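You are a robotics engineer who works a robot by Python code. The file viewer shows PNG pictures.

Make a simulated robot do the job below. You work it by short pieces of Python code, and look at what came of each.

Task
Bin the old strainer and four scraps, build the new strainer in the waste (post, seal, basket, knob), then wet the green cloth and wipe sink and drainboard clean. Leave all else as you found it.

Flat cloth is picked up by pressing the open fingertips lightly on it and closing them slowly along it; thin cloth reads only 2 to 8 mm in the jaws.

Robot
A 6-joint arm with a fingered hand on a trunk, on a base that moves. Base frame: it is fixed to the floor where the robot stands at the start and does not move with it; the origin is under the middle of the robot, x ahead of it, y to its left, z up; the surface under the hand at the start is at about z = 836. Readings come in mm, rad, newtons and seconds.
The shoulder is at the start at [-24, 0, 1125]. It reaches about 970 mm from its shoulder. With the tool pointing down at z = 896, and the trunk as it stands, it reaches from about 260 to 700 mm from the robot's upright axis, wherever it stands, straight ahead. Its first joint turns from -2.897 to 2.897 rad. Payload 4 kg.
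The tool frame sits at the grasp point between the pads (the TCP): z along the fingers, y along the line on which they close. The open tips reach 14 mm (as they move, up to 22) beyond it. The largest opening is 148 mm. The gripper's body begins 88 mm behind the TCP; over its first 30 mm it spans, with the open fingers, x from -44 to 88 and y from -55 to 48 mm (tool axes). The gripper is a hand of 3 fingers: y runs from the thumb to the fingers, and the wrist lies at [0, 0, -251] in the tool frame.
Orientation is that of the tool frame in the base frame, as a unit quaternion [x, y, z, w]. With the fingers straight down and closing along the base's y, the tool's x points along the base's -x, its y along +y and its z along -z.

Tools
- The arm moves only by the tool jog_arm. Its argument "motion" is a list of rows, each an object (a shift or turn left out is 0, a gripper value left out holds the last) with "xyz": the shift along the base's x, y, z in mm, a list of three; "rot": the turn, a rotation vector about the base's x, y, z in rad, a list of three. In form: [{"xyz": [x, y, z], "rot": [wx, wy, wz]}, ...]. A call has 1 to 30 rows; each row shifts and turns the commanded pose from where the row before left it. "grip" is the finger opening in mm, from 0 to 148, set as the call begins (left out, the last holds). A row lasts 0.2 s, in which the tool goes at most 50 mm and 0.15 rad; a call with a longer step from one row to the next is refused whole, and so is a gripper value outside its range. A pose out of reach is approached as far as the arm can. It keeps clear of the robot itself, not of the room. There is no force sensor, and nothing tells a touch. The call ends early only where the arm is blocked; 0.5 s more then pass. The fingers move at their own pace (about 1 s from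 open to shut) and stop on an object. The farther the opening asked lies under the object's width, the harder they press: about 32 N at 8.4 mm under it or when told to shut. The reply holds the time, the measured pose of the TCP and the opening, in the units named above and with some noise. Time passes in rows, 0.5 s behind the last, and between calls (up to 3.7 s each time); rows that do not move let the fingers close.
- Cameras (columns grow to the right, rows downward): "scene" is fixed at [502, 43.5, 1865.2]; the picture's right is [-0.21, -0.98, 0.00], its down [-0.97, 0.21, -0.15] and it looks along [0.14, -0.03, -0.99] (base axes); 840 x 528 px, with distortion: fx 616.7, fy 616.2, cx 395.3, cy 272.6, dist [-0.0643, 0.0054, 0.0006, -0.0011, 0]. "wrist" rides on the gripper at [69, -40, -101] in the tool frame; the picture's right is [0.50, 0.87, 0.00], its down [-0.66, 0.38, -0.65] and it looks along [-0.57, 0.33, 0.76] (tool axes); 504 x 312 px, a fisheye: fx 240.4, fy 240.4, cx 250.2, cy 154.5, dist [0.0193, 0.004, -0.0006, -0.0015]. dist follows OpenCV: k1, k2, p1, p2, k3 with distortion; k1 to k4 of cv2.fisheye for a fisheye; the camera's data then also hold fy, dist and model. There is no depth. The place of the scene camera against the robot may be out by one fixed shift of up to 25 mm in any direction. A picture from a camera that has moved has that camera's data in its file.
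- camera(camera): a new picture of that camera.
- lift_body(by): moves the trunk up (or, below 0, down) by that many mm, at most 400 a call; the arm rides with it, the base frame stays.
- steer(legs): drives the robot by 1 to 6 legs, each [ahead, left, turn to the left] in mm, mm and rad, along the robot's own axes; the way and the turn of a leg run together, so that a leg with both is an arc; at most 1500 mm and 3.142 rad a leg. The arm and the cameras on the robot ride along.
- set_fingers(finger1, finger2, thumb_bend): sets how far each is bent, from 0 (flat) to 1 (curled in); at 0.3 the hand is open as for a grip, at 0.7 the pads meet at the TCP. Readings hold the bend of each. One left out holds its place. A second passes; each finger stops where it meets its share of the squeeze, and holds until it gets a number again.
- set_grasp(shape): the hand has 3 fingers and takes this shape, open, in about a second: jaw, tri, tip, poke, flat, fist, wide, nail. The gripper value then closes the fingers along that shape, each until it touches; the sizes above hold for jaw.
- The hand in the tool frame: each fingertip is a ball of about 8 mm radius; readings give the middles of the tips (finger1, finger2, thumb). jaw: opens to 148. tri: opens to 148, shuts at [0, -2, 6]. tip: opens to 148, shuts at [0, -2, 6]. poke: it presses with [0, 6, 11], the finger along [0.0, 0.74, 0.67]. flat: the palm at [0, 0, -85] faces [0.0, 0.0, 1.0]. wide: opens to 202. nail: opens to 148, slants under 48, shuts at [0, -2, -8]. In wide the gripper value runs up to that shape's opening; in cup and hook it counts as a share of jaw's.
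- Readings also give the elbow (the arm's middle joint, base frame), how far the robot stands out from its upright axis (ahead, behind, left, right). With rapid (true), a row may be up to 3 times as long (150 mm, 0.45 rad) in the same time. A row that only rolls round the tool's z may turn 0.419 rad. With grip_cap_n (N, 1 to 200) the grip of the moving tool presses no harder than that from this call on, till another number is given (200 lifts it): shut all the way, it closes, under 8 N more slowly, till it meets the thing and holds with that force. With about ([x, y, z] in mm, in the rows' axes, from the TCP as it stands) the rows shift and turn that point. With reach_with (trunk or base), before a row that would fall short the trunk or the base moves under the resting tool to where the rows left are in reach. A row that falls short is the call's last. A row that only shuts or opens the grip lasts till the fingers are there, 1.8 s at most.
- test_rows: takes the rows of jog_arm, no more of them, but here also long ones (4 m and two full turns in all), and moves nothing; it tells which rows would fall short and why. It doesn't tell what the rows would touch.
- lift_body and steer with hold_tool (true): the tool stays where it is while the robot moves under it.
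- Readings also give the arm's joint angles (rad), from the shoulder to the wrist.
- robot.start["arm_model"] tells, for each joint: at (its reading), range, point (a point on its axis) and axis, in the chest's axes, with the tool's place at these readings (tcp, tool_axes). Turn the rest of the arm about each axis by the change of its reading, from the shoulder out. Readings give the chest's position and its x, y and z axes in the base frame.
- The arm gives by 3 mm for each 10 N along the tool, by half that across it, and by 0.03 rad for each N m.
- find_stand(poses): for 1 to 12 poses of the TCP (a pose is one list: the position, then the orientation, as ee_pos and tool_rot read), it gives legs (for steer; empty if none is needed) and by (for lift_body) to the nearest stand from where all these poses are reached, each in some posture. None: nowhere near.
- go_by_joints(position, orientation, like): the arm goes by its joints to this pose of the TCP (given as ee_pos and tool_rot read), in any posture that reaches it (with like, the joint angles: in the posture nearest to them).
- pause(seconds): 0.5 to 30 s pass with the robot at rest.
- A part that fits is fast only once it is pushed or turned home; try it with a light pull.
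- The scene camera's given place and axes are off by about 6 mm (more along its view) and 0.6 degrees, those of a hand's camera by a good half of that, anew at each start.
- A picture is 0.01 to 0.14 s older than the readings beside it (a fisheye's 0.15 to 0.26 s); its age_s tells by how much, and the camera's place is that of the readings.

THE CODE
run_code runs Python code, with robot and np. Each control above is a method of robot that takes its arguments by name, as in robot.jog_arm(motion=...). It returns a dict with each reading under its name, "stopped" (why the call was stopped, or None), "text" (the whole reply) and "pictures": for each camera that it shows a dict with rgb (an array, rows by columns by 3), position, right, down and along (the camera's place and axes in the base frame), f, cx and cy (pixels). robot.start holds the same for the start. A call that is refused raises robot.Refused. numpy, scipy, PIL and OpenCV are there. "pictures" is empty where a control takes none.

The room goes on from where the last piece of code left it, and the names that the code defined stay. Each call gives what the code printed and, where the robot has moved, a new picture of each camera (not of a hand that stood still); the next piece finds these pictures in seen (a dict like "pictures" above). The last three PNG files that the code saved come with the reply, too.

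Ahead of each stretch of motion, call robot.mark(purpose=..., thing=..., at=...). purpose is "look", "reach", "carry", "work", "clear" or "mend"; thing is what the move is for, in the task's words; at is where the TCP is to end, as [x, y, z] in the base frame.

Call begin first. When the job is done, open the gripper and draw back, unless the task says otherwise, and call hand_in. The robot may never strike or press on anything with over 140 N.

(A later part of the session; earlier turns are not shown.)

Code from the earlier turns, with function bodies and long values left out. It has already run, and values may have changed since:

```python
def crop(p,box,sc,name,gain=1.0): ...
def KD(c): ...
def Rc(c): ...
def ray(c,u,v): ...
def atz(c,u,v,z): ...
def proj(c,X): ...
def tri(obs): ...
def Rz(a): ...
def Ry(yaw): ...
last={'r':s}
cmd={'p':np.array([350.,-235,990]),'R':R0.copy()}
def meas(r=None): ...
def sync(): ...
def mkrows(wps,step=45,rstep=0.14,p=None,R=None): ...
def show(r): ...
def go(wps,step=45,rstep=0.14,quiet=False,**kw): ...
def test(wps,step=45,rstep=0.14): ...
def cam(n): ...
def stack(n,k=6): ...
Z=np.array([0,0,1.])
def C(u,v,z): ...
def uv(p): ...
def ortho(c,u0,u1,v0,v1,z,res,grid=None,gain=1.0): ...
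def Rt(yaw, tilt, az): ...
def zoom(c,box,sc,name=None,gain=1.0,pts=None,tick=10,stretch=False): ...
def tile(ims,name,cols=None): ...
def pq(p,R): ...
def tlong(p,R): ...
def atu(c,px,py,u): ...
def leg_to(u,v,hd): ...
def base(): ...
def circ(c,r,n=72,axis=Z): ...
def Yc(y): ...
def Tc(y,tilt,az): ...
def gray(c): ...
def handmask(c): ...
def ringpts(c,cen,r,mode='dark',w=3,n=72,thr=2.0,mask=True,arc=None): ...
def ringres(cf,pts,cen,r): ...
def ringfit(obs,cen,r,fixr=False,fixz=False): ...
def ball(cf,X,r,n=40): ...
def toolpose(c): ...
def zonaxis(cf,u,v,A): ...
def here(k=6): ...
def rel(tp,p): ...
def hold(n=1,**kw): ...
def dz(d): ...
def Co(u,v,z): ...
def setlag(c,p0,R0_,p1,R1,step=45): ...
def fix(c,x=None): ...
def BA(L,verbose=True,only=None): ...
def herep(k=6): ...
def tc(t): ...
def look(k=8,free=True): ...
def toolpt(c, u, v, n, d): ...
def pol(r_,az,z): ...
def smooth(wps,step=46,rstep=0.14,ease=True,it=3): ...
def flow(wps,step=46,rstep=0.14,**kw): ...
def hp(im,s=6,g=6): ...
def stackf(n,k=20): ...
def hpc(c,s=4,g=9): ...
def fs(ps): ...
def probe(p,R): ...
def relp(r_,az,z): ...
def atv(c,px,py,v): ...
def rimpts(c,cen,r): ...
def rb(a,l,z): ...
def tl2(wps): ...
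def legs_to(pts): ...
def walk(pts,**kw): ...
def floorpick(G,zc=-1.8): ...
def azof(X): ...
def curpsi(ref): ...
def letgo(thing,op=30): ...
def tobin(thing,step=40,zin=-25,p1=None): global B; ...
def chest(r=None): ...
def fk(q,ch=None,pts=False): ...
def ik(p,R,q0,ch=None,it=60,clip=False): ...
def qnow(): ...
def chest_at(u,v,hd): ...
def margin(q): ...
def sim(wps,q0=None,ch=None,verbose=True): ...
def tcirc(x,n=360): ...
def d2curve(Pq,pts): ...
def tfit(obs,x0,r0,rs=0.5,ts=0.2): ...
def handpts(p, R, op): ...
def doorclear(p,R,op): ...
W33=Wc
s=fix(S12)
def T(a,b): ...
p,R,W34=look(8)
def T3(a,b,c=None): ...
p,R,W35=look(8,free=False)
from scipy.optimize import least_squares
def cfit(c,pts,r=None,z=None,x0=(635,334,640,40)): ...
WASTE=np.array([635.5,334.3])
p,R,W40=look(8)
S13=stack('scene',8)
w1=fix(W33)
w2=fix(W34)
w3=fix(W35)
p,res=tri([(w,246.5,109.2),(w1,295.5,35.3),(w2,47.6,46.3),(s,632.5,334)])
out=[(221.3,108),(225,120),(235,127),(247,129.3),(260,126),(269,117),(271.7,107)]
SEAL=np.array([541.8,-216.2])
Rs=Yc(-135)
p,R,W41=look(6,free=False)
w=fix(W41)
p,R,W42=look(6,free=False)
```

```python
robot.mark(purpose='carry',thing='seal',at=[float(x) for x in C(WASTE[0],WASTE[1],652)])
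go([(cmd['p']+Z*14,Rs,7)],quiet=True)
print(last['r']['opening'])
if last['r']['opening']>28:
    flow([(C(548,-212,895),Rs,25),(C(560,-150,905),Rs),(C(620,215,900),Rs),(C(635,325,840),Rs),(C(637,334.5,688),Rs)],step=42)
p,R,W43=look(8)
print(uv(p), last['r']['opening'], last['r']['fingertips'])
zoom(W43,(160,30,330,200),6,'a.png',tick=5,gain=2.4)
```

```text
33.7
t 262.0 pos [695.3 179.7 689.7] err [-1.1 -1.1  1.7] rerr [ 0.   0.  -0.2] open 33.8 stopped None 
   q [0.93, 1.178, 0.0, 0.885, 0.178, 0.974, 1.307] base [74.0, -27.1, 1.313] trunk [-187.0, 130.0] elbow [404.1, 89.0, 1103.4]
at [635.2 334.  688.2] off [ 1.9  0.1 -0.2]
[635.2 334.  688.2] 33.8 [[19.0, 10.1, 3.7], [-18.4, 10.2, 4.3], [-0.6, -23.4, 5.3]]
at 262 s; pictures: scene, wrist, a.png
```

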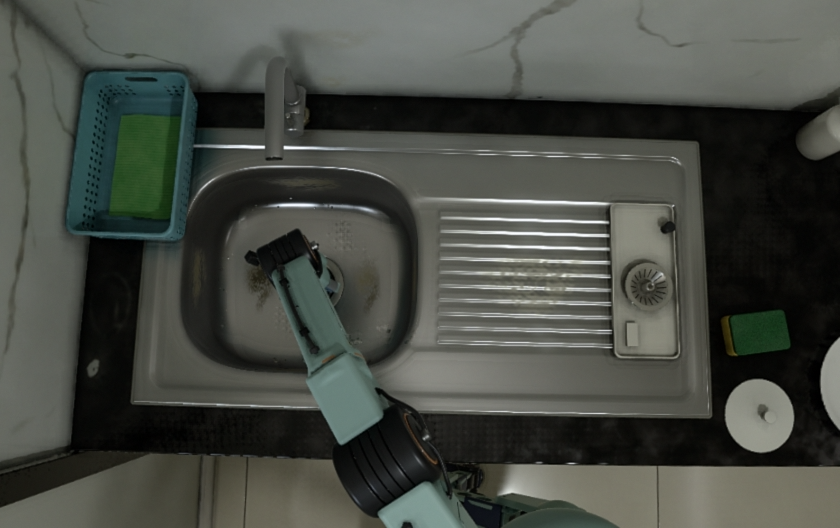

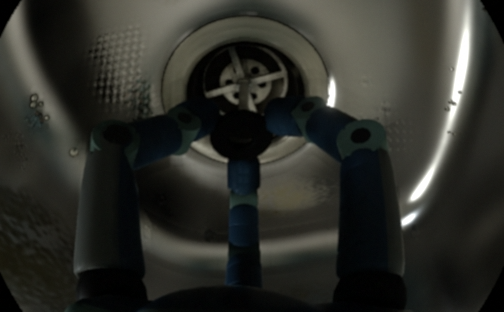

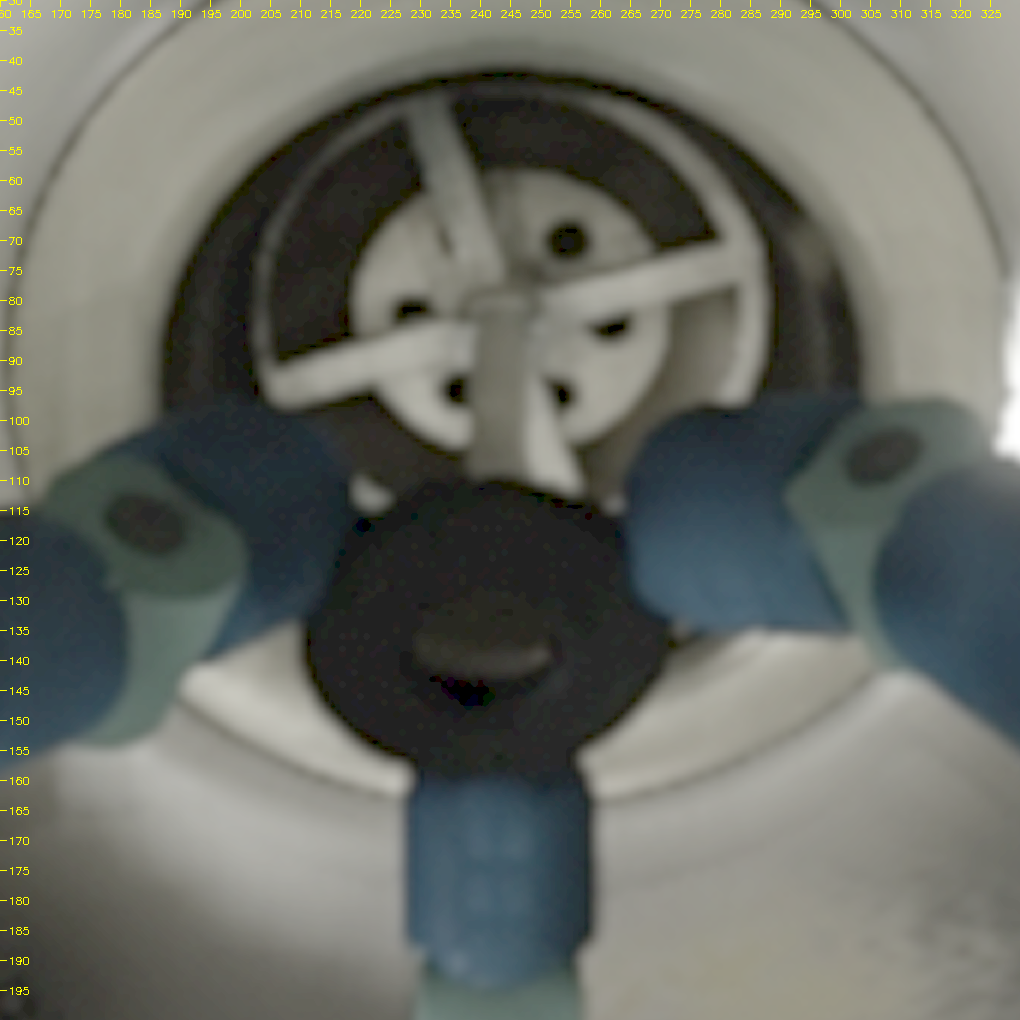

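```python
w=fix(W43); p43,R43=toolpose(W43)
fl=ringpts(w,C(*WASTE,646),58.5) if False else None
print('flange',cfit(w,[(164,70),(176,48),(192,32),(293,31),(310,46),(323,67),(200,151),(222,161.5),(266,162.5),(290,155)],z=646))
print('ring',cfit(w,[(203.7,80),(207,66),(218,53.5),(240,45),(262,48),(278,60),(286,80)],z=615))
print('hub',[uv(atz(w,243.7,83.5,z)) for z in (615,617,619)])
print('rod',[uv(atz(w,242.7,105,z)) for z in (645,648,651)])
print('seal',[cfit(w,[(210.7,136),(214,148),(226,156.5),(257,155),(267,147),(271,136)],z=z,x0=(635,334,685,16))[0] for z in (683,685,687)],uv(p43))
print(uv(atz(fix(S13),314.6,285.7,617)),uv(atz(fix(S13),311.8,283.3,660)))
```

```text
flange (array([635.7, 334.5, 646. ,  57.2]), array([ 0.7,  0.4,  0.6, -0.5, -0.6, -0.4, -1.7, -0.3,  0.2,  1.7]))
ring (array([635.1, 333.8, 615. ,  32.6]), array([-0.2,  0.3, -0. , -0.1,  0.1, -0. ,  0. ]))
hub [array([634.6, 335.1, 615. ]), array([634.9, 335.9, 617. ]), array([635.1, 336.7, 619. ])]
rod [array([633.5, 332.2, 645. ]), array([634. , 333.8, 648. ]), array([634.5, 335.3, 651. ])]
seal [array([633.1, 333.2, 683. ,  16.8]), array([633.5, 334.6, 685. ,  16.5]), array([634. , 336. , 687. ,  16.2])] [635.2 334.  688.2]
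[636.1 335.6 617. ] [635.4 335.5 660. ]
at 262 s; pictures: none, as the robot has not moved
```

```python
go([(tc(C(636.3,334.2,672)),Rs,16),(tc(C(636.3,334.2,652)),Rs,7)])
p,R,W44=look(8,free=False)
print(uv(p), last['r']['opening'], last['r']['fingertips'])
zoom(W44,(160,50,330,200),6,'a.png',tick=5,gain=2.6)
```

```text
t 263.7 pos [696.3 180.  652.7] err [-1.2 -0.8  0.9] rerr [ 0.   0.  -0.3] open 33.8 stopped None 
   q [0.923, 1.258, 0.0, 0.826, 0.18, 0.951, 1.311] base [74.0, -27.1, 1.313] trunk [-187.0, 130.0] elbow [409.0, 86.7, 1071.8]
at [635.7 333.3 651.5] off [ 1.9  0.1 -0.2]
[635.7 333.3 651.5] 33.8 [[19.0, 10.1, 3.7], [-18.4, 10.2, 4.3], [-0.6, -23.4, 5.3]]
at 264 s; pictures: scene, wrist, a.png
```

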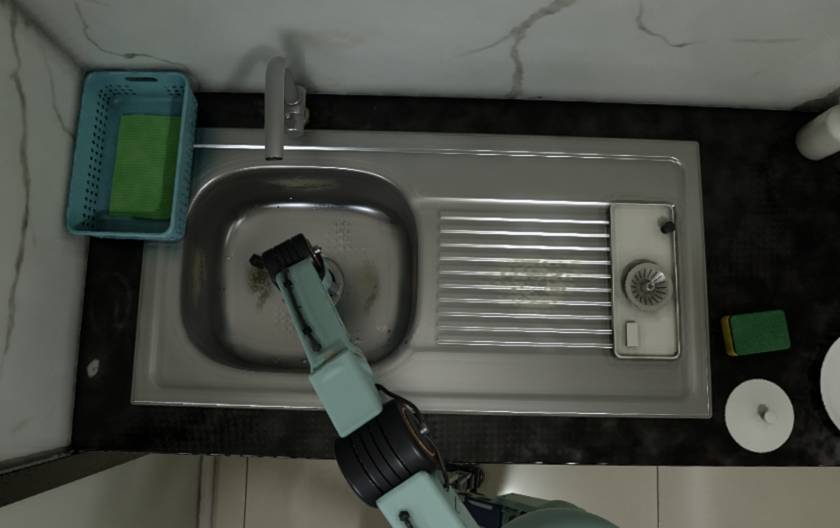

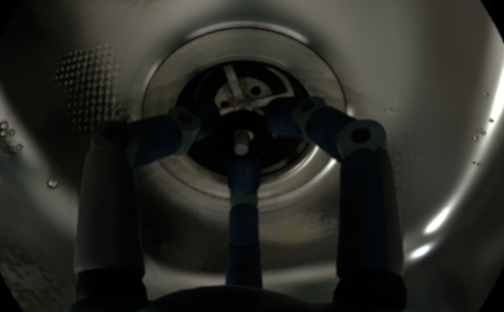

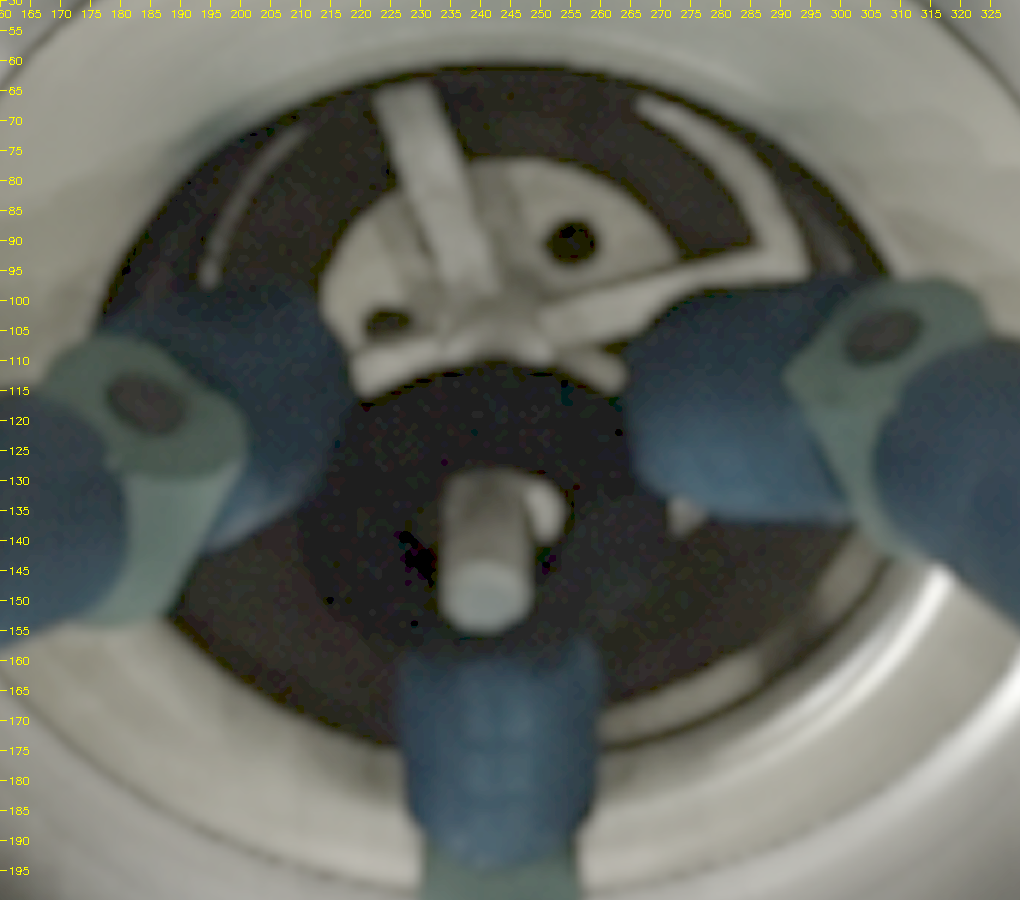

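```python
w=fix(W44)
print([uv(atz(w,240.7,150.3,z)) for z in (657,659,661)])
robot.mark(purpose='clear',thing='seal',at=[float(x) for x in C(636,334,700)])
hold(2,grip=40,grip_cap_n=200)
go([(tc(C(636.3,334.2,700)),Rs,25)],quiet=True)
p,R,W45=look(8)
print(uv(p), last['r']['opening'], last['r']['fingertips'])
zoom(W45,(170,20,320,150),7,'a.png',tick=5,gain=2.8)
```

```text
[array([633.7, 331.5, 657. ]), array([634.2, 333.1, 659. ]), array([634.8, 334.6, 661. ])]
at [636.2 336.5 698.3] off [ 1.5 -2.2  1.6]
[636.2 336.5 698.3] 40.4 [[24.1, 13.5, 5.7], [-23.1, 12.6, 5.5], [-0.5, -27.6, 5.8]]
at 267 s; pictures: scene, wrist, a.png
```

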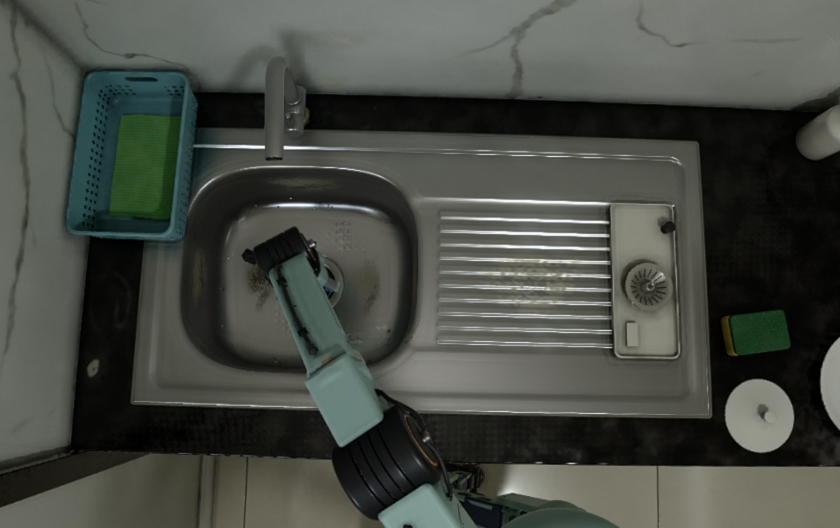

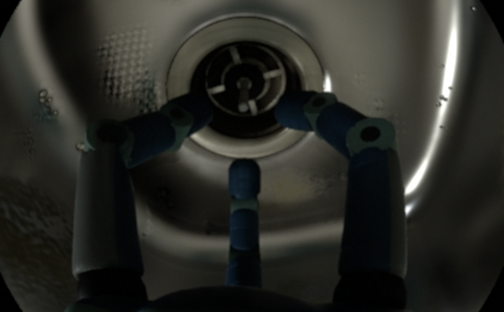

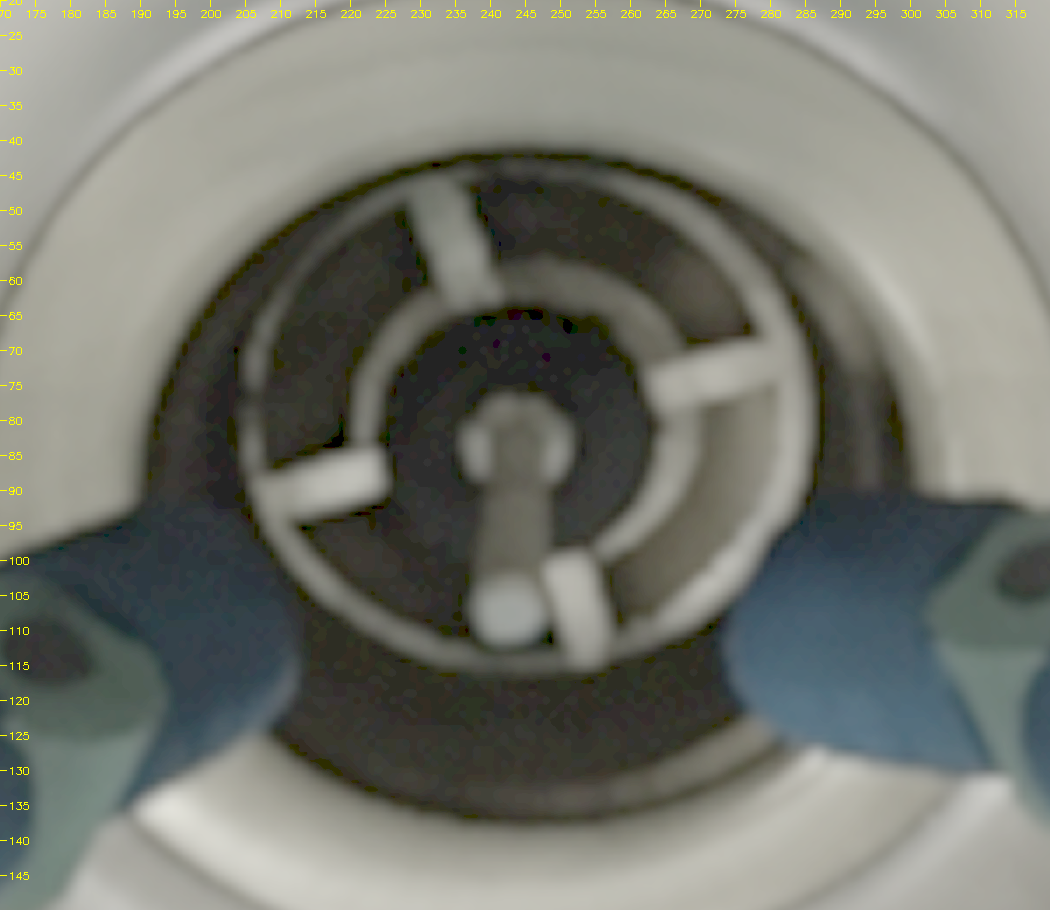

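```python
w5=fix(W45)
p,res=tri([(w5,242.5,107),(fix(W44),240.7,150.3)]); print('rod top',uv(p),np.round(res,1))
print([uv(atz(w5,242.5,107,z)) for z in (657,659,661)], cfit(w5,[(205.3,78),(210,60),(225,47.5),(245,43.5),(266,49),(280,64),(284,82),(276,101),(260,111),(240,114),(220,106),(208,92)],z=615)[0])
tile([zoom(W34,(75,30,175,130),6,None,tick=5,gain=1.3),zoom(W35,(40,55,150,165),5.45,None,tick=5,gain=1.3),zoom(W33,(312,42,390,112),7.7,None,tick=5,gain=1.3),zoom(W42,(305,80,440,200),4.45,None,tick=10,gain=1.3)],'a.png',cols=2)
```

```text
rod top [636.1 339.4 667. ] [[ 0.3  0. ]
 [-0.4 -0. ]]
[array([634.2, 334.1, 657. ]), array([634.6, 335.2, 659. ]), array([634.9, 336.3, 661. ])] [635.4 335.2 615.   32.4]
at 267 s; pictures: a.png
```

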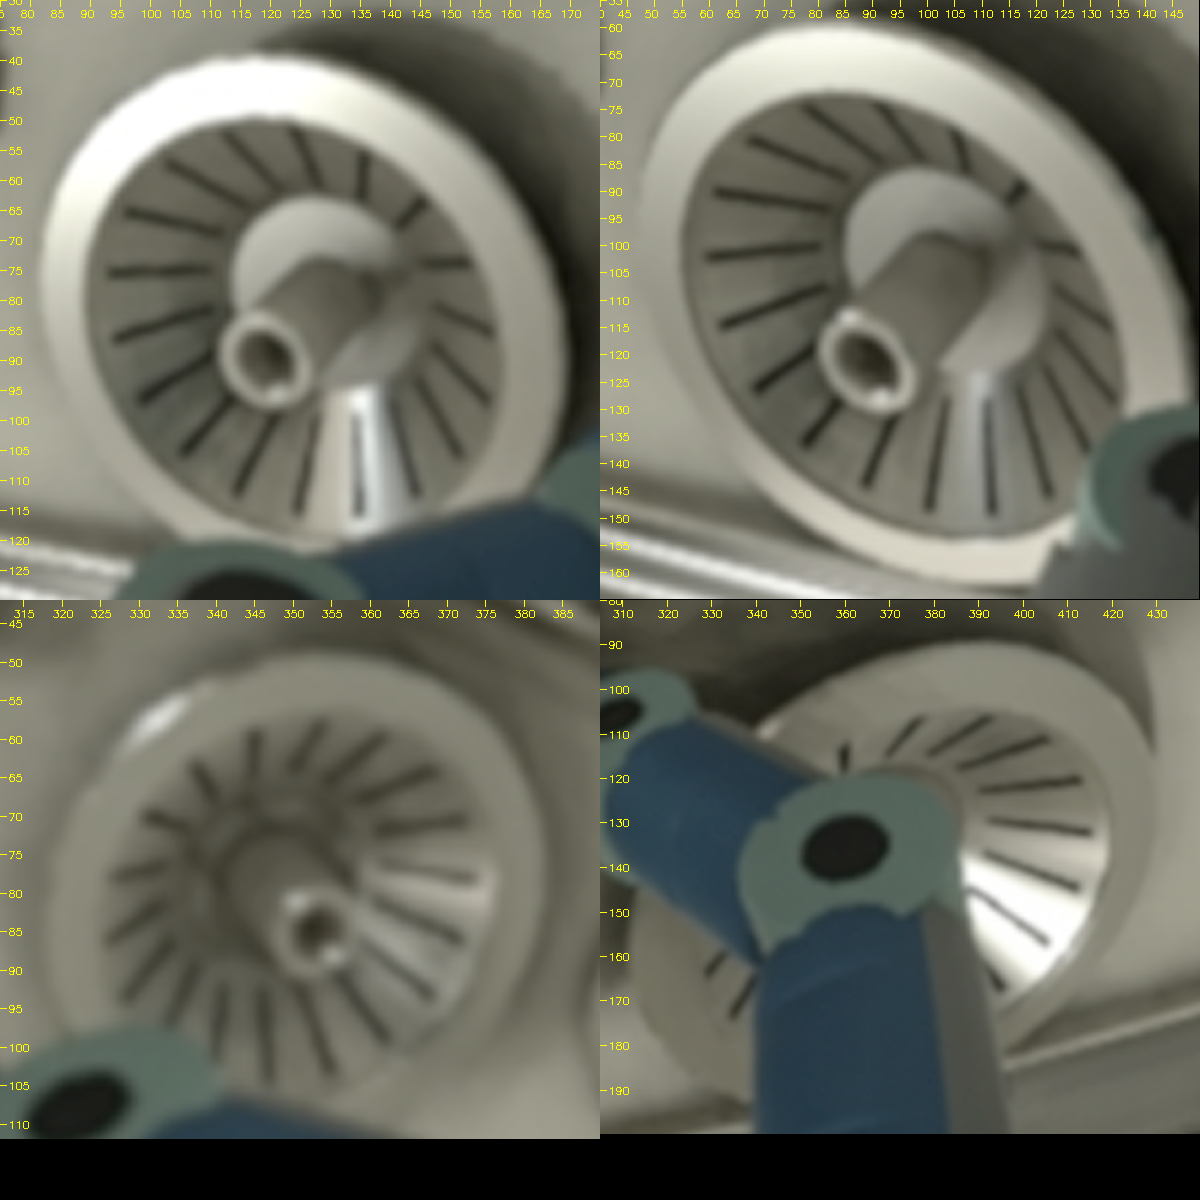

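```python
def cfit2(obs,x0):
    def res(x):
        o=[]
        for c,pts in obs:
            P=np.array([uv(atz(c,*q,x[2])) for q in pts]); o+=list(np.hypot(P[:,0]-x[0],P[:,1]-x[1])-x[3])
        return o
    f=least_squares(res,np.array(x0,float)); return f.x, np.round(np.std(f.fun),2)
w2=fix(W34); w3=fix(W35); w1=fix(W33)
print('rim out',cfit2([(w2,[(82,77),(86,58),(100,43),(118,39.3),(140,45),(158,61),(169,87),(166,107),(90,104)]),(w3,[(47.3,95),(52,74),(65,62),(83,59.3),(110,68),(135,91),(148,122),(70,143),(100,161)]),(w1,[(318,82),(324,64),(340,51),(355,48.7),(372,55),(382.3,75),(376,96)])],(620,-243,850,39)))
print('rim in',cfit2([(w2,[(89,78),(94,61),(106,51.5),(119,49.7),(140,56),(154,72),(159,90),(155,106),(100,107)]),(w3,[(55,101),(60,81),(72,72.5),(84,71.5),(108,79),(127,98),(136,124),(110,153.5),(76,143)])],(620,-243,850,30)))
print('floor',cfit2([(w2,[(113.7,77),(118,66.5),(127,63),(139,67.5),(145,83),(140,92),(132,94.5)]),(w3,[(85,101),(89,90),(99,85.7),(113,92),(122,108),(118,120),(108,123.5)])],(620,-243,840,14)))
print('tube out',cfit2([(w2,[(111.5,89),(118,81.7),(127,89),(121,98),(114,95)]),(w3,[(80,118),(86,112),(97,121),(93,131),(84,126)]),(w1,[(348.3,85),(354,79.7),(358.5,85),(353,91.3)])],(620,-243,860,7)))
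print('tube in',cfit2([(w2,[(114.5,89),(118.5,84.7),(124,89.5),(120.5,95)]),(w3,[(83,118),(87,115),(94,121.5),(91,128)])],(620,-243,860,4)))
```

```text
rim out (array([ 620.2, -244.8,  853.5,   40.3]), np.float64(1.09))
rim in (array([ 619.7, -246.1,  853.1,   32.7]), np.float64(0.49))
floor (array([ 619.7, -245.9,  837.7,   15.3]), np.float64(0.32))
tube out (array([ 620.7, -244.3,  860.3,    7. ]), np.float64(0.79))
tube in (array([ 620.6, -245. ,  860. ,    4.6]), np.float64(0.25))
at 267 s; pictures: none, as the robot has not moved
```

```python
def jointpos(W,px,off=9.5):
    c=fix(W); p,R=toolpose(W)
    a=atz(c,*px,p[2]); o=np.array(c['position'])
    d=R.T@(a-o); o=R.T@(o-p)
    t=(off-o[0])/d[0]
    return o+t*d
print(jointpos(W42,(183.5,117)),jointpos(W42,(114,134),11))
print(jointpos(W35,(217,131)),jointpos(W35,(153,146),11))
print(jointpos(W34,(182.5,115)),jointpos(W34,(116,134),11))
```

```text
[  9.5 -34.2 -16.7] [ 11.  -54.2 -43.9]
[  9.5 -18.3 -16. ] [ 11.  -40.4 -41.8]
[  9.5 -34.9 -15.6] [ 11.  -53.6 -43.5]
at 267 s; pictures: none, as the robot has not moved
```

```python
BAS=np.array([620.5,-244.])
robot.mark(purpose='reach',thing='basket',at=[float(x) for x in C(BAS[0],BAS[1],857)])
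flow([(C(634,325,850),Rs),(C(625,200,915),Rs),(C(621,-215,915),Rs),(C(BAS[0]+0.7,BAS[1]-1,884),Rs,25)],grip=21)
p,R,W46=look(8)
S14=stack('scene',10)
print(uv(p), last['r']['opening'], last['r']['fingertips'])
zoom(W46,(180,50,310,180),8,'a.png',tick=5,gain=1.2)
zoom(S14,(280,250,350,320),10,'b.png',tick=5,gain=1.6)
```

```text
t 270.8 pos [ 547.7 -379.3  884.6] err [-1.5  0.6  0.6] rerr [ 0.   0.  -0.3] open 21.0 stopped None 
   q [1.916, 0.761, 0.0, 1.468, 0.211, 0.986, 0.291] base [74.0, -27.0, 1.313] trunk [-187.0, 130.0] elbow [312.2, -179.4, 1294.0]
at [ 619.2 -243.6  883.9] off [ 1.7 -1.8  0.1]
[ 619.2 -243.6  883.9] 21.0 [[15.6, 9.0, 6.1], [-14.9, 9.3, 4.5], [0.1, -18.6, 6.0]]
at 271 s; pictures: scene, wrist, a.png, b.png
```

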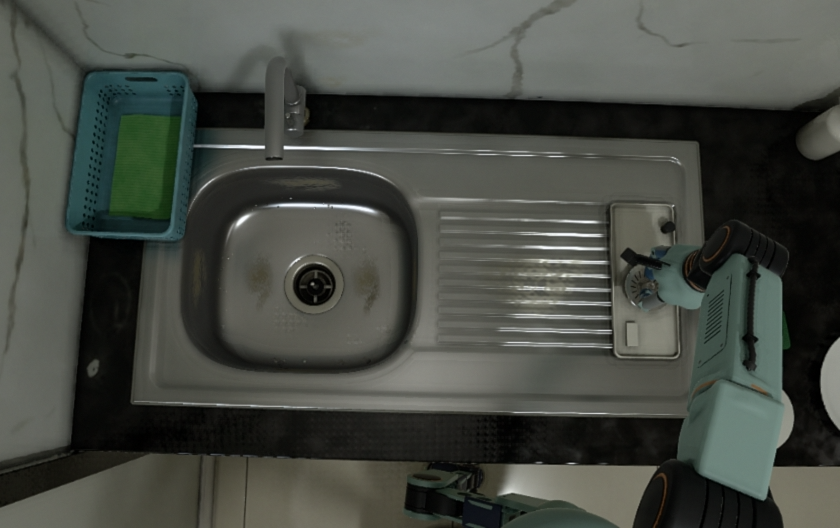

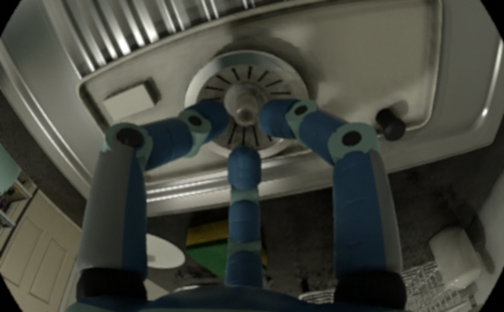

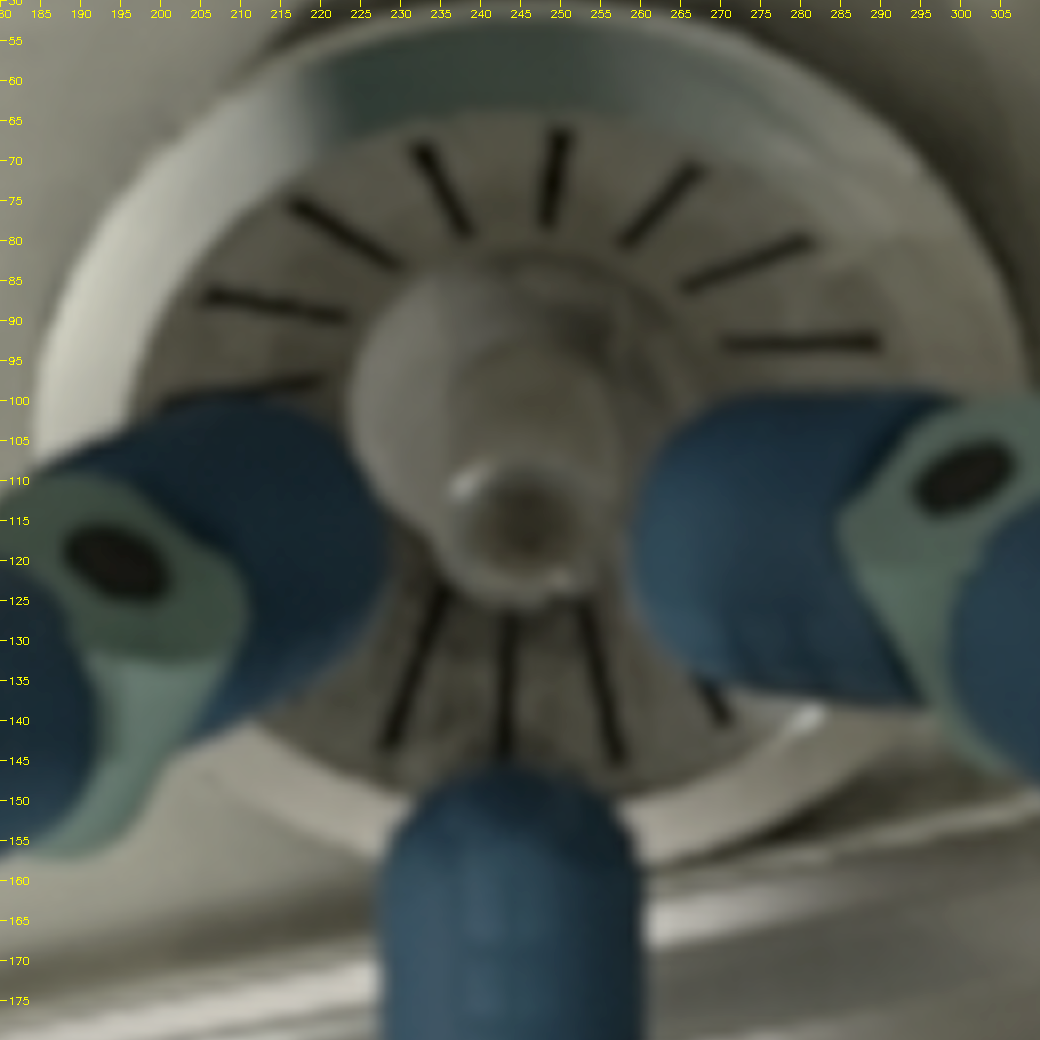

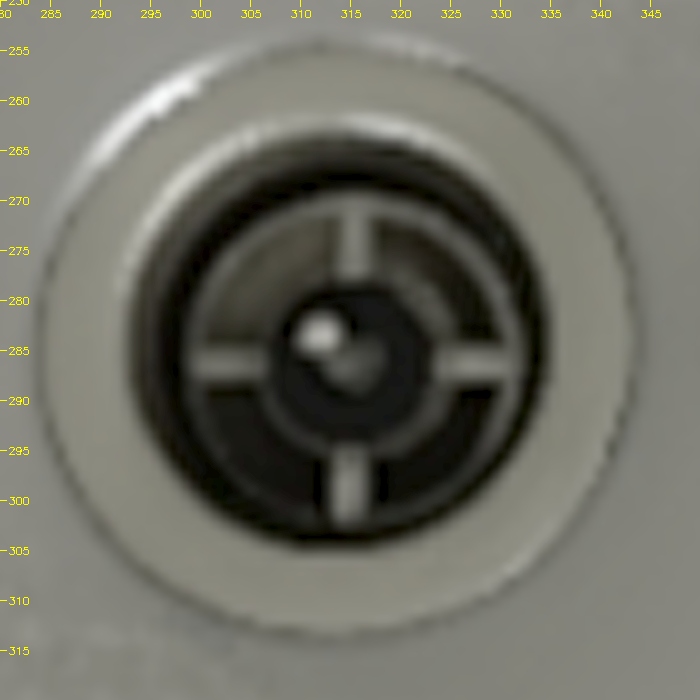

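```python
w=fix(W46); p46,R46=toolpose(W46)
print('tcp',uv(p46))
print('tube',[uv(atz(w,245.2,116.5,z)) for z in (858,860,862)])
rim=[(184.3,105),(188,85),(203,65),(222,54),(245,50.3),(270,54),(292,68),(305,87),(308.5,98),(212,150.5),(228,157.5),(263,158),(283,151)]
print('rim',[cfit(w,rim,z=z,x0=(620,-244,852,39)) for z in (850,853)])
print('rim in',cfit(w,[(195.3,103),(200,88),(215,72),(245,63.5),(213,141),(229,149.5),(258,150),(276,143)],z=852,x0=(620,-244,852,32)))
sf=fix(S14)
try:
    pts=ringpts(sf,C(*WASTE,646),58.5,mode='dark',w=2,n=72,mask=False)
    print(len(pts)); print(cfit(sf,[tuple(q) for q in pts],z=646)[0])
except Exception as e: print(e)
g=S14['rgb'].astype(float).mean(2); ys,xs=np.mgrid[280:288,308:316]; wt=np.clip(g[280:288,308:316]-60,0,None); cx,cy=(xs*wt).sum()/wt.sum(),(ys*wt).sum()/wt.sum(); print(cx,cy,uv(atz(sf,cx,cy,660)))
```

```text
tcp [ 619.2 -243.6  883.9]
tube [array([ 619.6, -244.7,  858. ]), array([ 620. , -243.5,  860. ]), array([ 620.3, -242.3,  862. ])]
rim [(array([ 619.9, -246.5,  850. ,   41.5]), array([-0.5,  0. ,  0.3,  0.4,  0.1,  0.2, -0.3, -0.5, -0.3, -0.4,  0. , -0. ,  0.8])), (array([ 620.4, -244.8,  853. ,   40.6]), array([-0.5,  0. ,  0.3,  0.4,  0.1,  0.2, -0.3, -0.5, -0.3, -0.4,  0. , -0. ,  0.8]))]
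rim in (array([ 619.7, -245.1,  852. ,   32.9]), array([-0.2,  0. ,  0.1, -0. , -0.2,  0.4, -0.2,  0. ]))
67
[634.3 332.8 646.   58.7]
312.088868101029 283.535079513564 [635.  334.9 660. ]
at 271 s; pictures: none, as the robot has not moved
```

```python
BAS=np.array([620.2,-244.2])
go([(tc(C(BAS[0],BAS[1],866)),Rs,18),(tc(C(BAS[0],BAS[1],856.5)),Rs,6)],quiet=True)
hold(4,grip=0,grip_cap_n=14)
p,R,W47=look(8,free=False)
print(uv(p), last['r']['opening'], last['r']['fingertips'])
zoom(W47,(160,50,330,200),6,'a.png',tick=5,gain=1.3)
```

```text
at [ 621.6 -244.8  855.8] off [ 1.7 -1.8  0.1]
[ 621.6 -244.8  855.8] 9.1 [[10.1, 7.8, 5.9], [-9.7, 6.2, 4.0], [-0.1, -11.4, 6.4]]
at 274 s; pictures: scene, wrist, a.png
```

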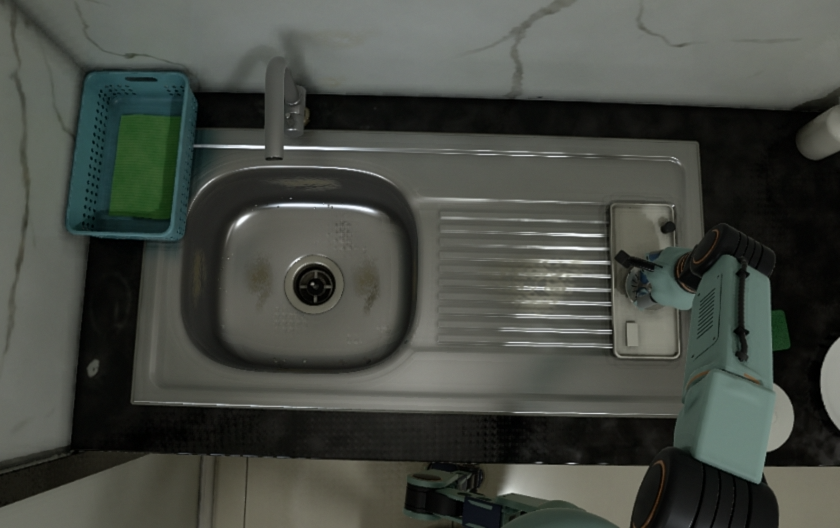

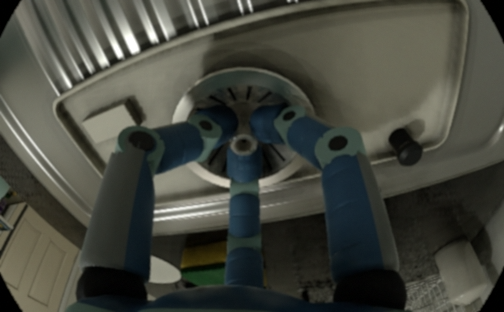

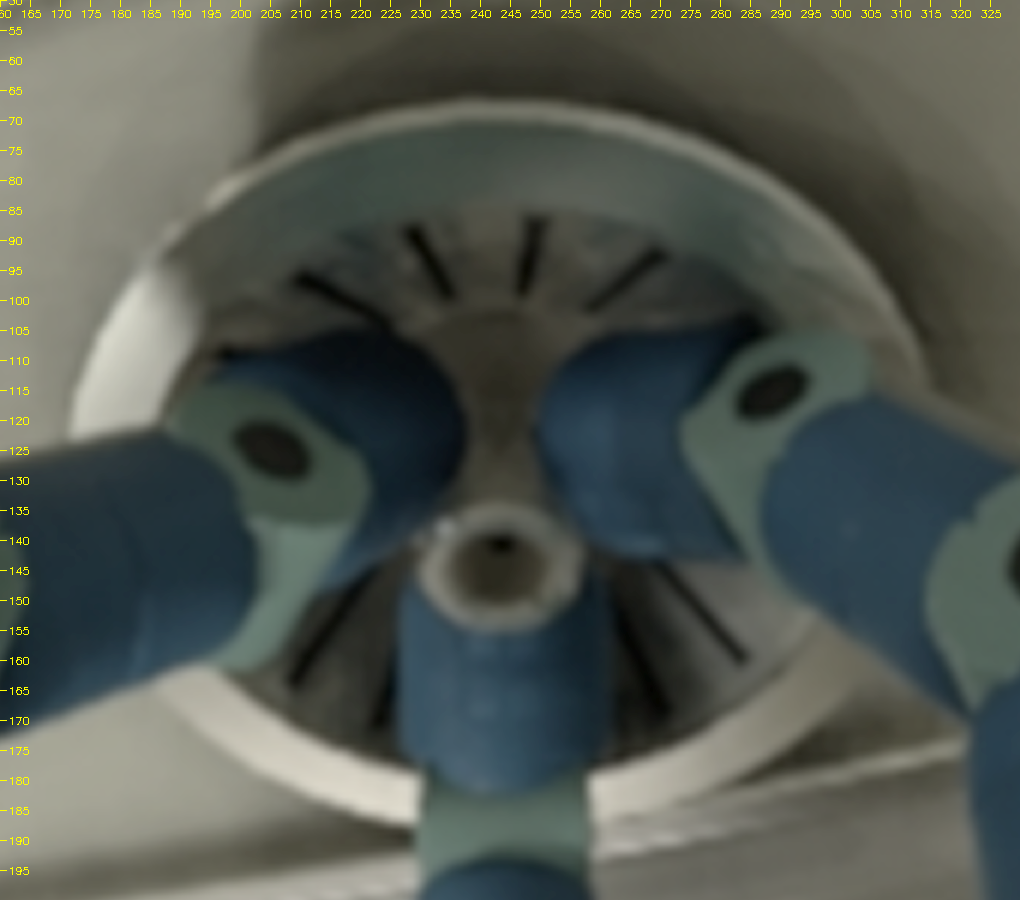

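```python
robot.mark(purpose='carry',thing='basket',at=[float(x) for x in C(WASTE[0],WASTE[1],643)])
flow([(C(621,-245,875),Rs,12),(C(621,-235,910),Rs,25),(C(624,-150,915),Rs),(C(632,215,910),Rs),(C(636,325,845),Rs),(C(636.8,335,720),Rs),(C(636.8,335,692),Rs,20)],step=42)
p,R,W48=look(10)
print(uv(p), last['r']['opening'], last['r']['fingertips'])
zoom(W48,(140,10,350,200),5,'a.png',tick=10,gain=2.4)
```

```text
t 278.6 pos [694.4 181.2 691.6] err [-1.9 -0.1 -0.4] rerr [ 0.   0.  -0.3] open 9.1 stopped None 
   q [0.929, 1.171, 0.0, 0.89, 0.178, 0.977, 1.309] base [74.0, -27.1, 1.313] trunk [-187.0, 130.0] elbow [403.2, 90.6, 1105.5]
at [635.1 335.7 692.6] off [ 1.5 -1.1 -0.6]
[635.1 335.7 692.6] 9.1 [[10.6, 5.7, 5.5], [-9.3, 3.9, 5.3], [0.1, -13.0, 5.6]]
at 279 s; pictures: scene, wrist, a.png
```

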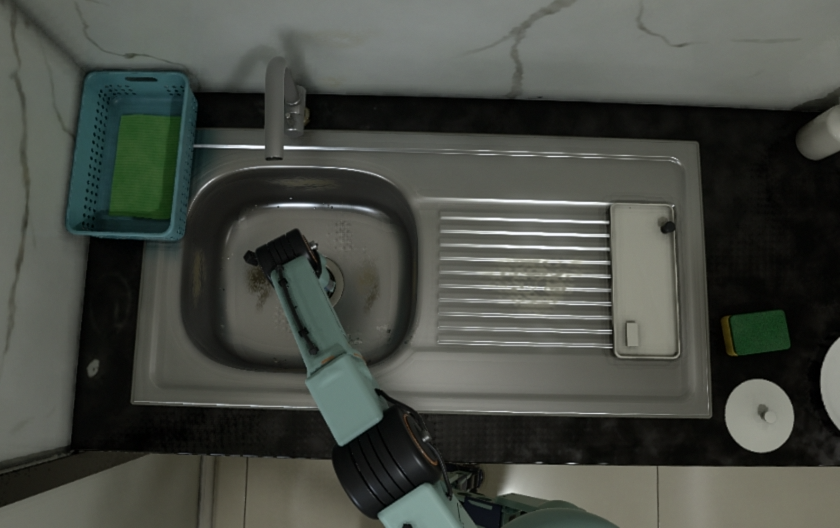

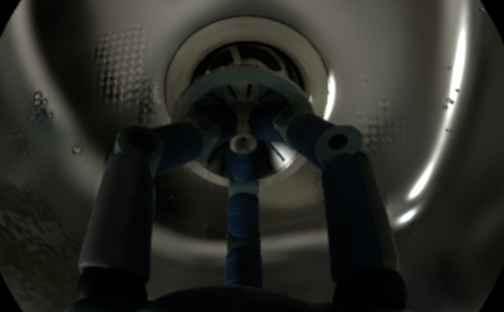

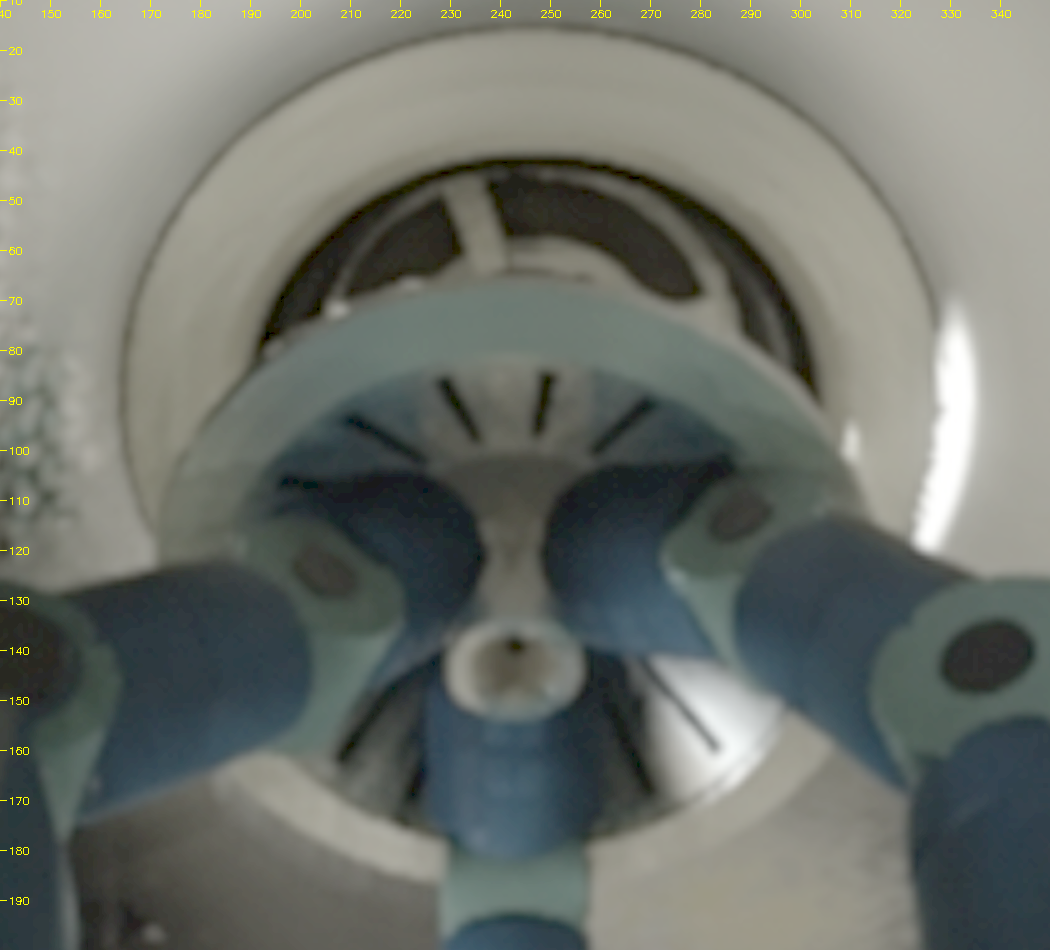

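```python
def flange(W,show=False):
    c=fix(W)
    cen=C(*WASTE,646)
    for it in range(2):
        pts=ringpts(c,cen,58.5,mode='dark',w=3,n=120)
        pts=[tuple(q) for q in pts]
        x,f=cfit(c,pts,r=58.5)
        good=[q for q,e in zip(pts,f) if abs(e)<0.7]
        x,f=cfit(c,good,r=58.5)
        cen=C(x[0],x[1],x[2])
    return x,len(good),np.round(f.std(),2),cfit(c,good,z=646)[0]
for nm,W in [('43',W43),('44',W44),('45',W45),('48',W48)]:
    print(nm,flange(W),uv(toolpose(W)[0]))
w=fix(W48)
print('tube top',[uv(atz(w,243,143.8,z)) for z in (695,696.8,698.5)])
rin=[(193,104),(207,91),(225,83),(243,80.5),(262,83),(280,92),(291,104),(196,160),(210,171),(228,177.5),(258,177),(278,168),(296,153)]
print('rim in',cfit(w,rin,r=32.8,x0=(635,334,690,32)))
w=fix(W47)
print('ref tube top',uv(atz(w,243.5,144.6,860)),'ref rim in',cfit(w,[(186,119),(193,105),(209,93),(227,86),(244,84),(263,86.5),(281,96),(196,161),(210,171),(229,178.5),(259,178),(279,168),(296,153)],r=32.8,x0=(620,-244,853,32)),uv(toolpose(W47)[0]))
```

```text
43 (array([635.6, 333.9, 644.7,  58.5]), 69, np.float64(0.31), array([635.8, 334.5, 646. ,  58. ])) [635.2 334.  688.2]
44 (array([635. , 332.1, 643. ,  58.5]), 55, np.float64(0.29), array([635.6, 334.1, 646. ,  56.9])) [635.7 333.3 651.5]
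45 (array([635.3, 333.4, 643.8,  58.5]), 64, np.float64(0.3), array([635.7, 334.5, 646. ,  57.7])) [636.2 336.5 698.3]
48 (array([636.4, 334.9, 644.1,  58.5]), 55, np.float64(0.12), array([636.6, 335.8, 646. ,  57.8])) [635.1 335.7 692.6]
tube top [array([634.8, 335.3, 695. ]), array([635.3, 336.7, 696.8]), array([635.6, 338. , 698.5])]
rim in (array([634.3, 335.4, 688.8,  32.8]), array([-0.6, -0.3,  0. ,  0.3,  0.5,  0.2, -0.5, -0.1,  0.3,  0.4, -0. , -0.9,  0.5]))
ref tube top [ 621.8 -244.4  860. ] ref rim in (array([ 620.3, -247. ,  851. ,   32.8]), array([-0.1,  0.2, -0.3, -0.2,  0. ,  0.4,  0.1,  0.2, -0.2,  0.4,  0.3, -1. ,  0.4])) [ 621.6 -244.8  855.8]
at 279 s; pictures: none, as the robot has not moved
```

```python
c0=uv(cmd['p']); print(c0)
go([(C(c0[0]+0.8,c0[1]-0.6,682),Rs,10),(C(c0[0]+0.8,c0[1]-0.6,670),Rs,4)])
p,R,W49=look(10,free=False)
print(uv(p), last['r']['opening'], last['r']['fingertips'], flange(W49))
zoom(W49,(140,10,350,200),5,'a.png',tick=10,gain=2.4)
```

```text
[636.8 335.  692. ]
t 280.3 pos [697.5 180.5 670.8] err [ 0.5 -0.1  0.8] rerr [ 0.   0.  -0.3] open 9.1 stopped None 
   q [0.927, 1.218, 0.0, 0.857, 0.18, 0.962, 1.309] base [74.0, -27.1, 1.313] trunk [-187.0, 130.0] elbow [407.5, 86.5, 1088.1]
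at [636.3 335.2 669.2] off [ 1.5 -1.1 -0.6]
[636.3 335.2 669.2] 9.1 [[10.6, 5.7, 5.5], [-9.3, 3.9, 5.3], [0.1, -13.0, 5.6]] (array([637. , 335. , 648.7,  58.5]), 26, np.float64(0.34), array([636.5, 333.3, 646. ,  59.8]))
at 281 s; pictures: scene, wrist, a.png
```

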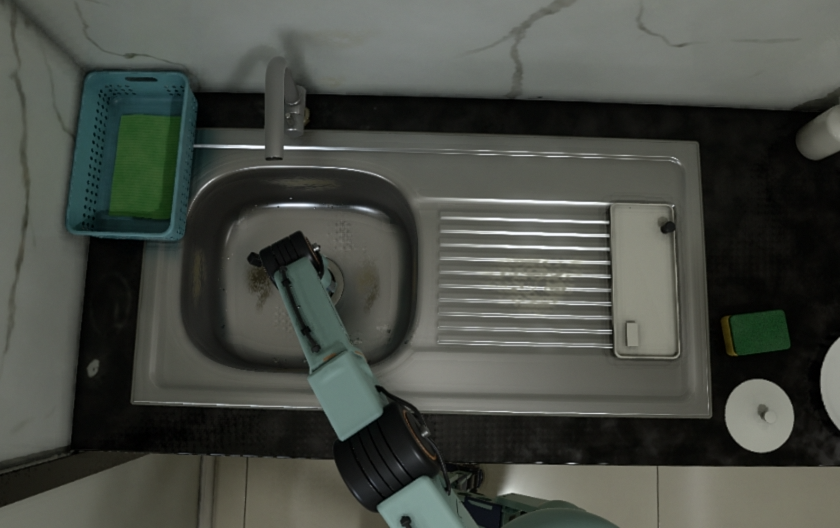

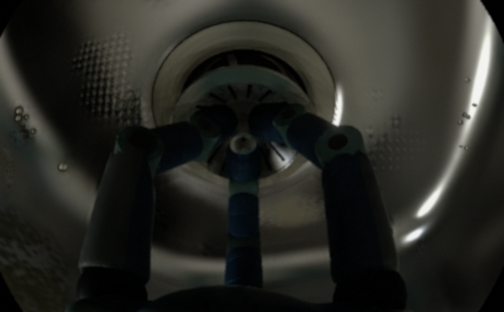

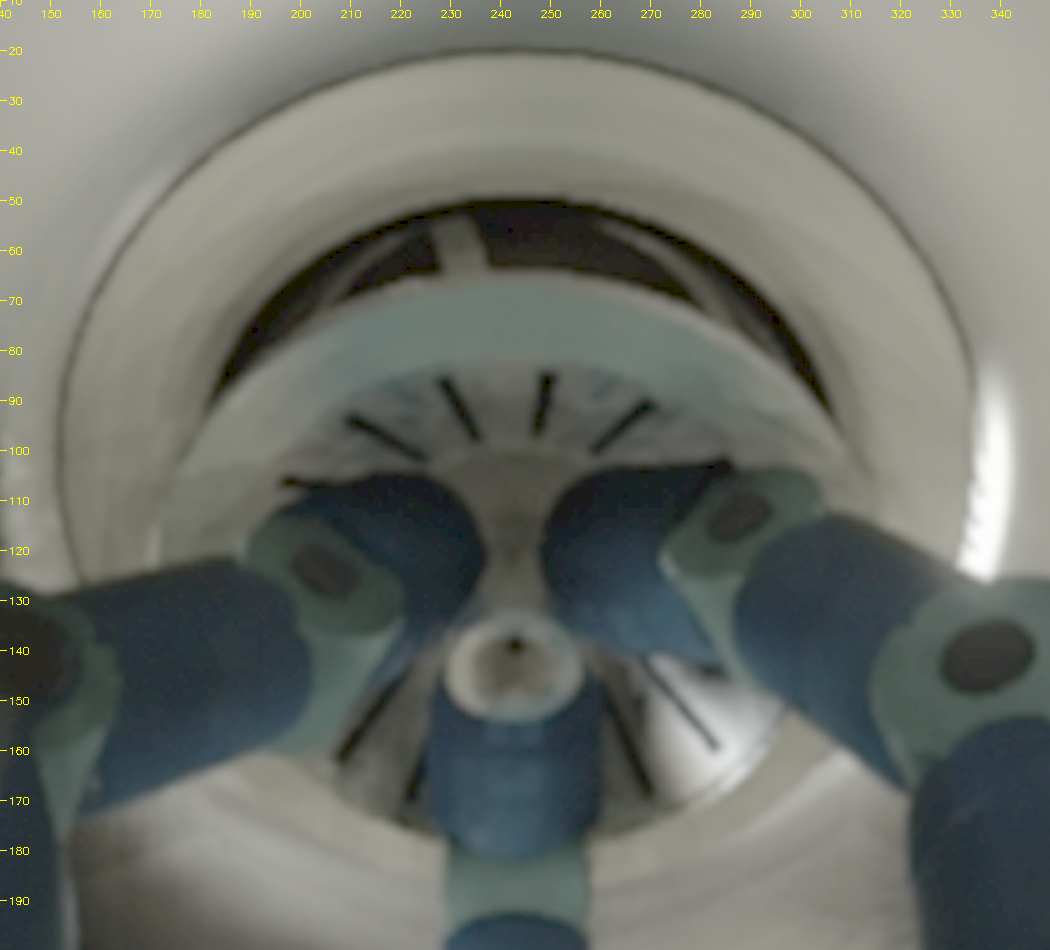

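```python
c0=uv(cmd['p'])
go([(C(c0[0],c0[1],652),Rs,9),(C(c0[0],c0[1],642),Rs,4)])
p,R,W50=look(10,free=False)
print(uv(p), last['r']['opening'], last['r']['fingertips'])
zoom(W50,(140,30,350,210),5,'a.png',tick=10,gain=2.4)
```

```text
t 282.2 pos [696.5 180.1 642.2] err [-0.5 -0.5  0.2] rerr [ 0.   0.  -0.3] open 9.2 stopped None 
   q [0.92, 1.283, 0.0, 0.806, 0.182, 0.946, 1.312] base [74.0, -27.1, 1.313] trunk [-187.0, 130.0] elbow [411.4, 87.0, 1063.9]
at [636.5 334.3 641.4] off [ 1.5 -1.1 -0.6]
[636.5 334.3 641.4] 9.2 [[10.6, 5.7, 5.5], [-9.3, 3.9, 5.3], [0.1, -13.0, 5.6]]
at 283 s; pictures: scene, wrist, a.png
```

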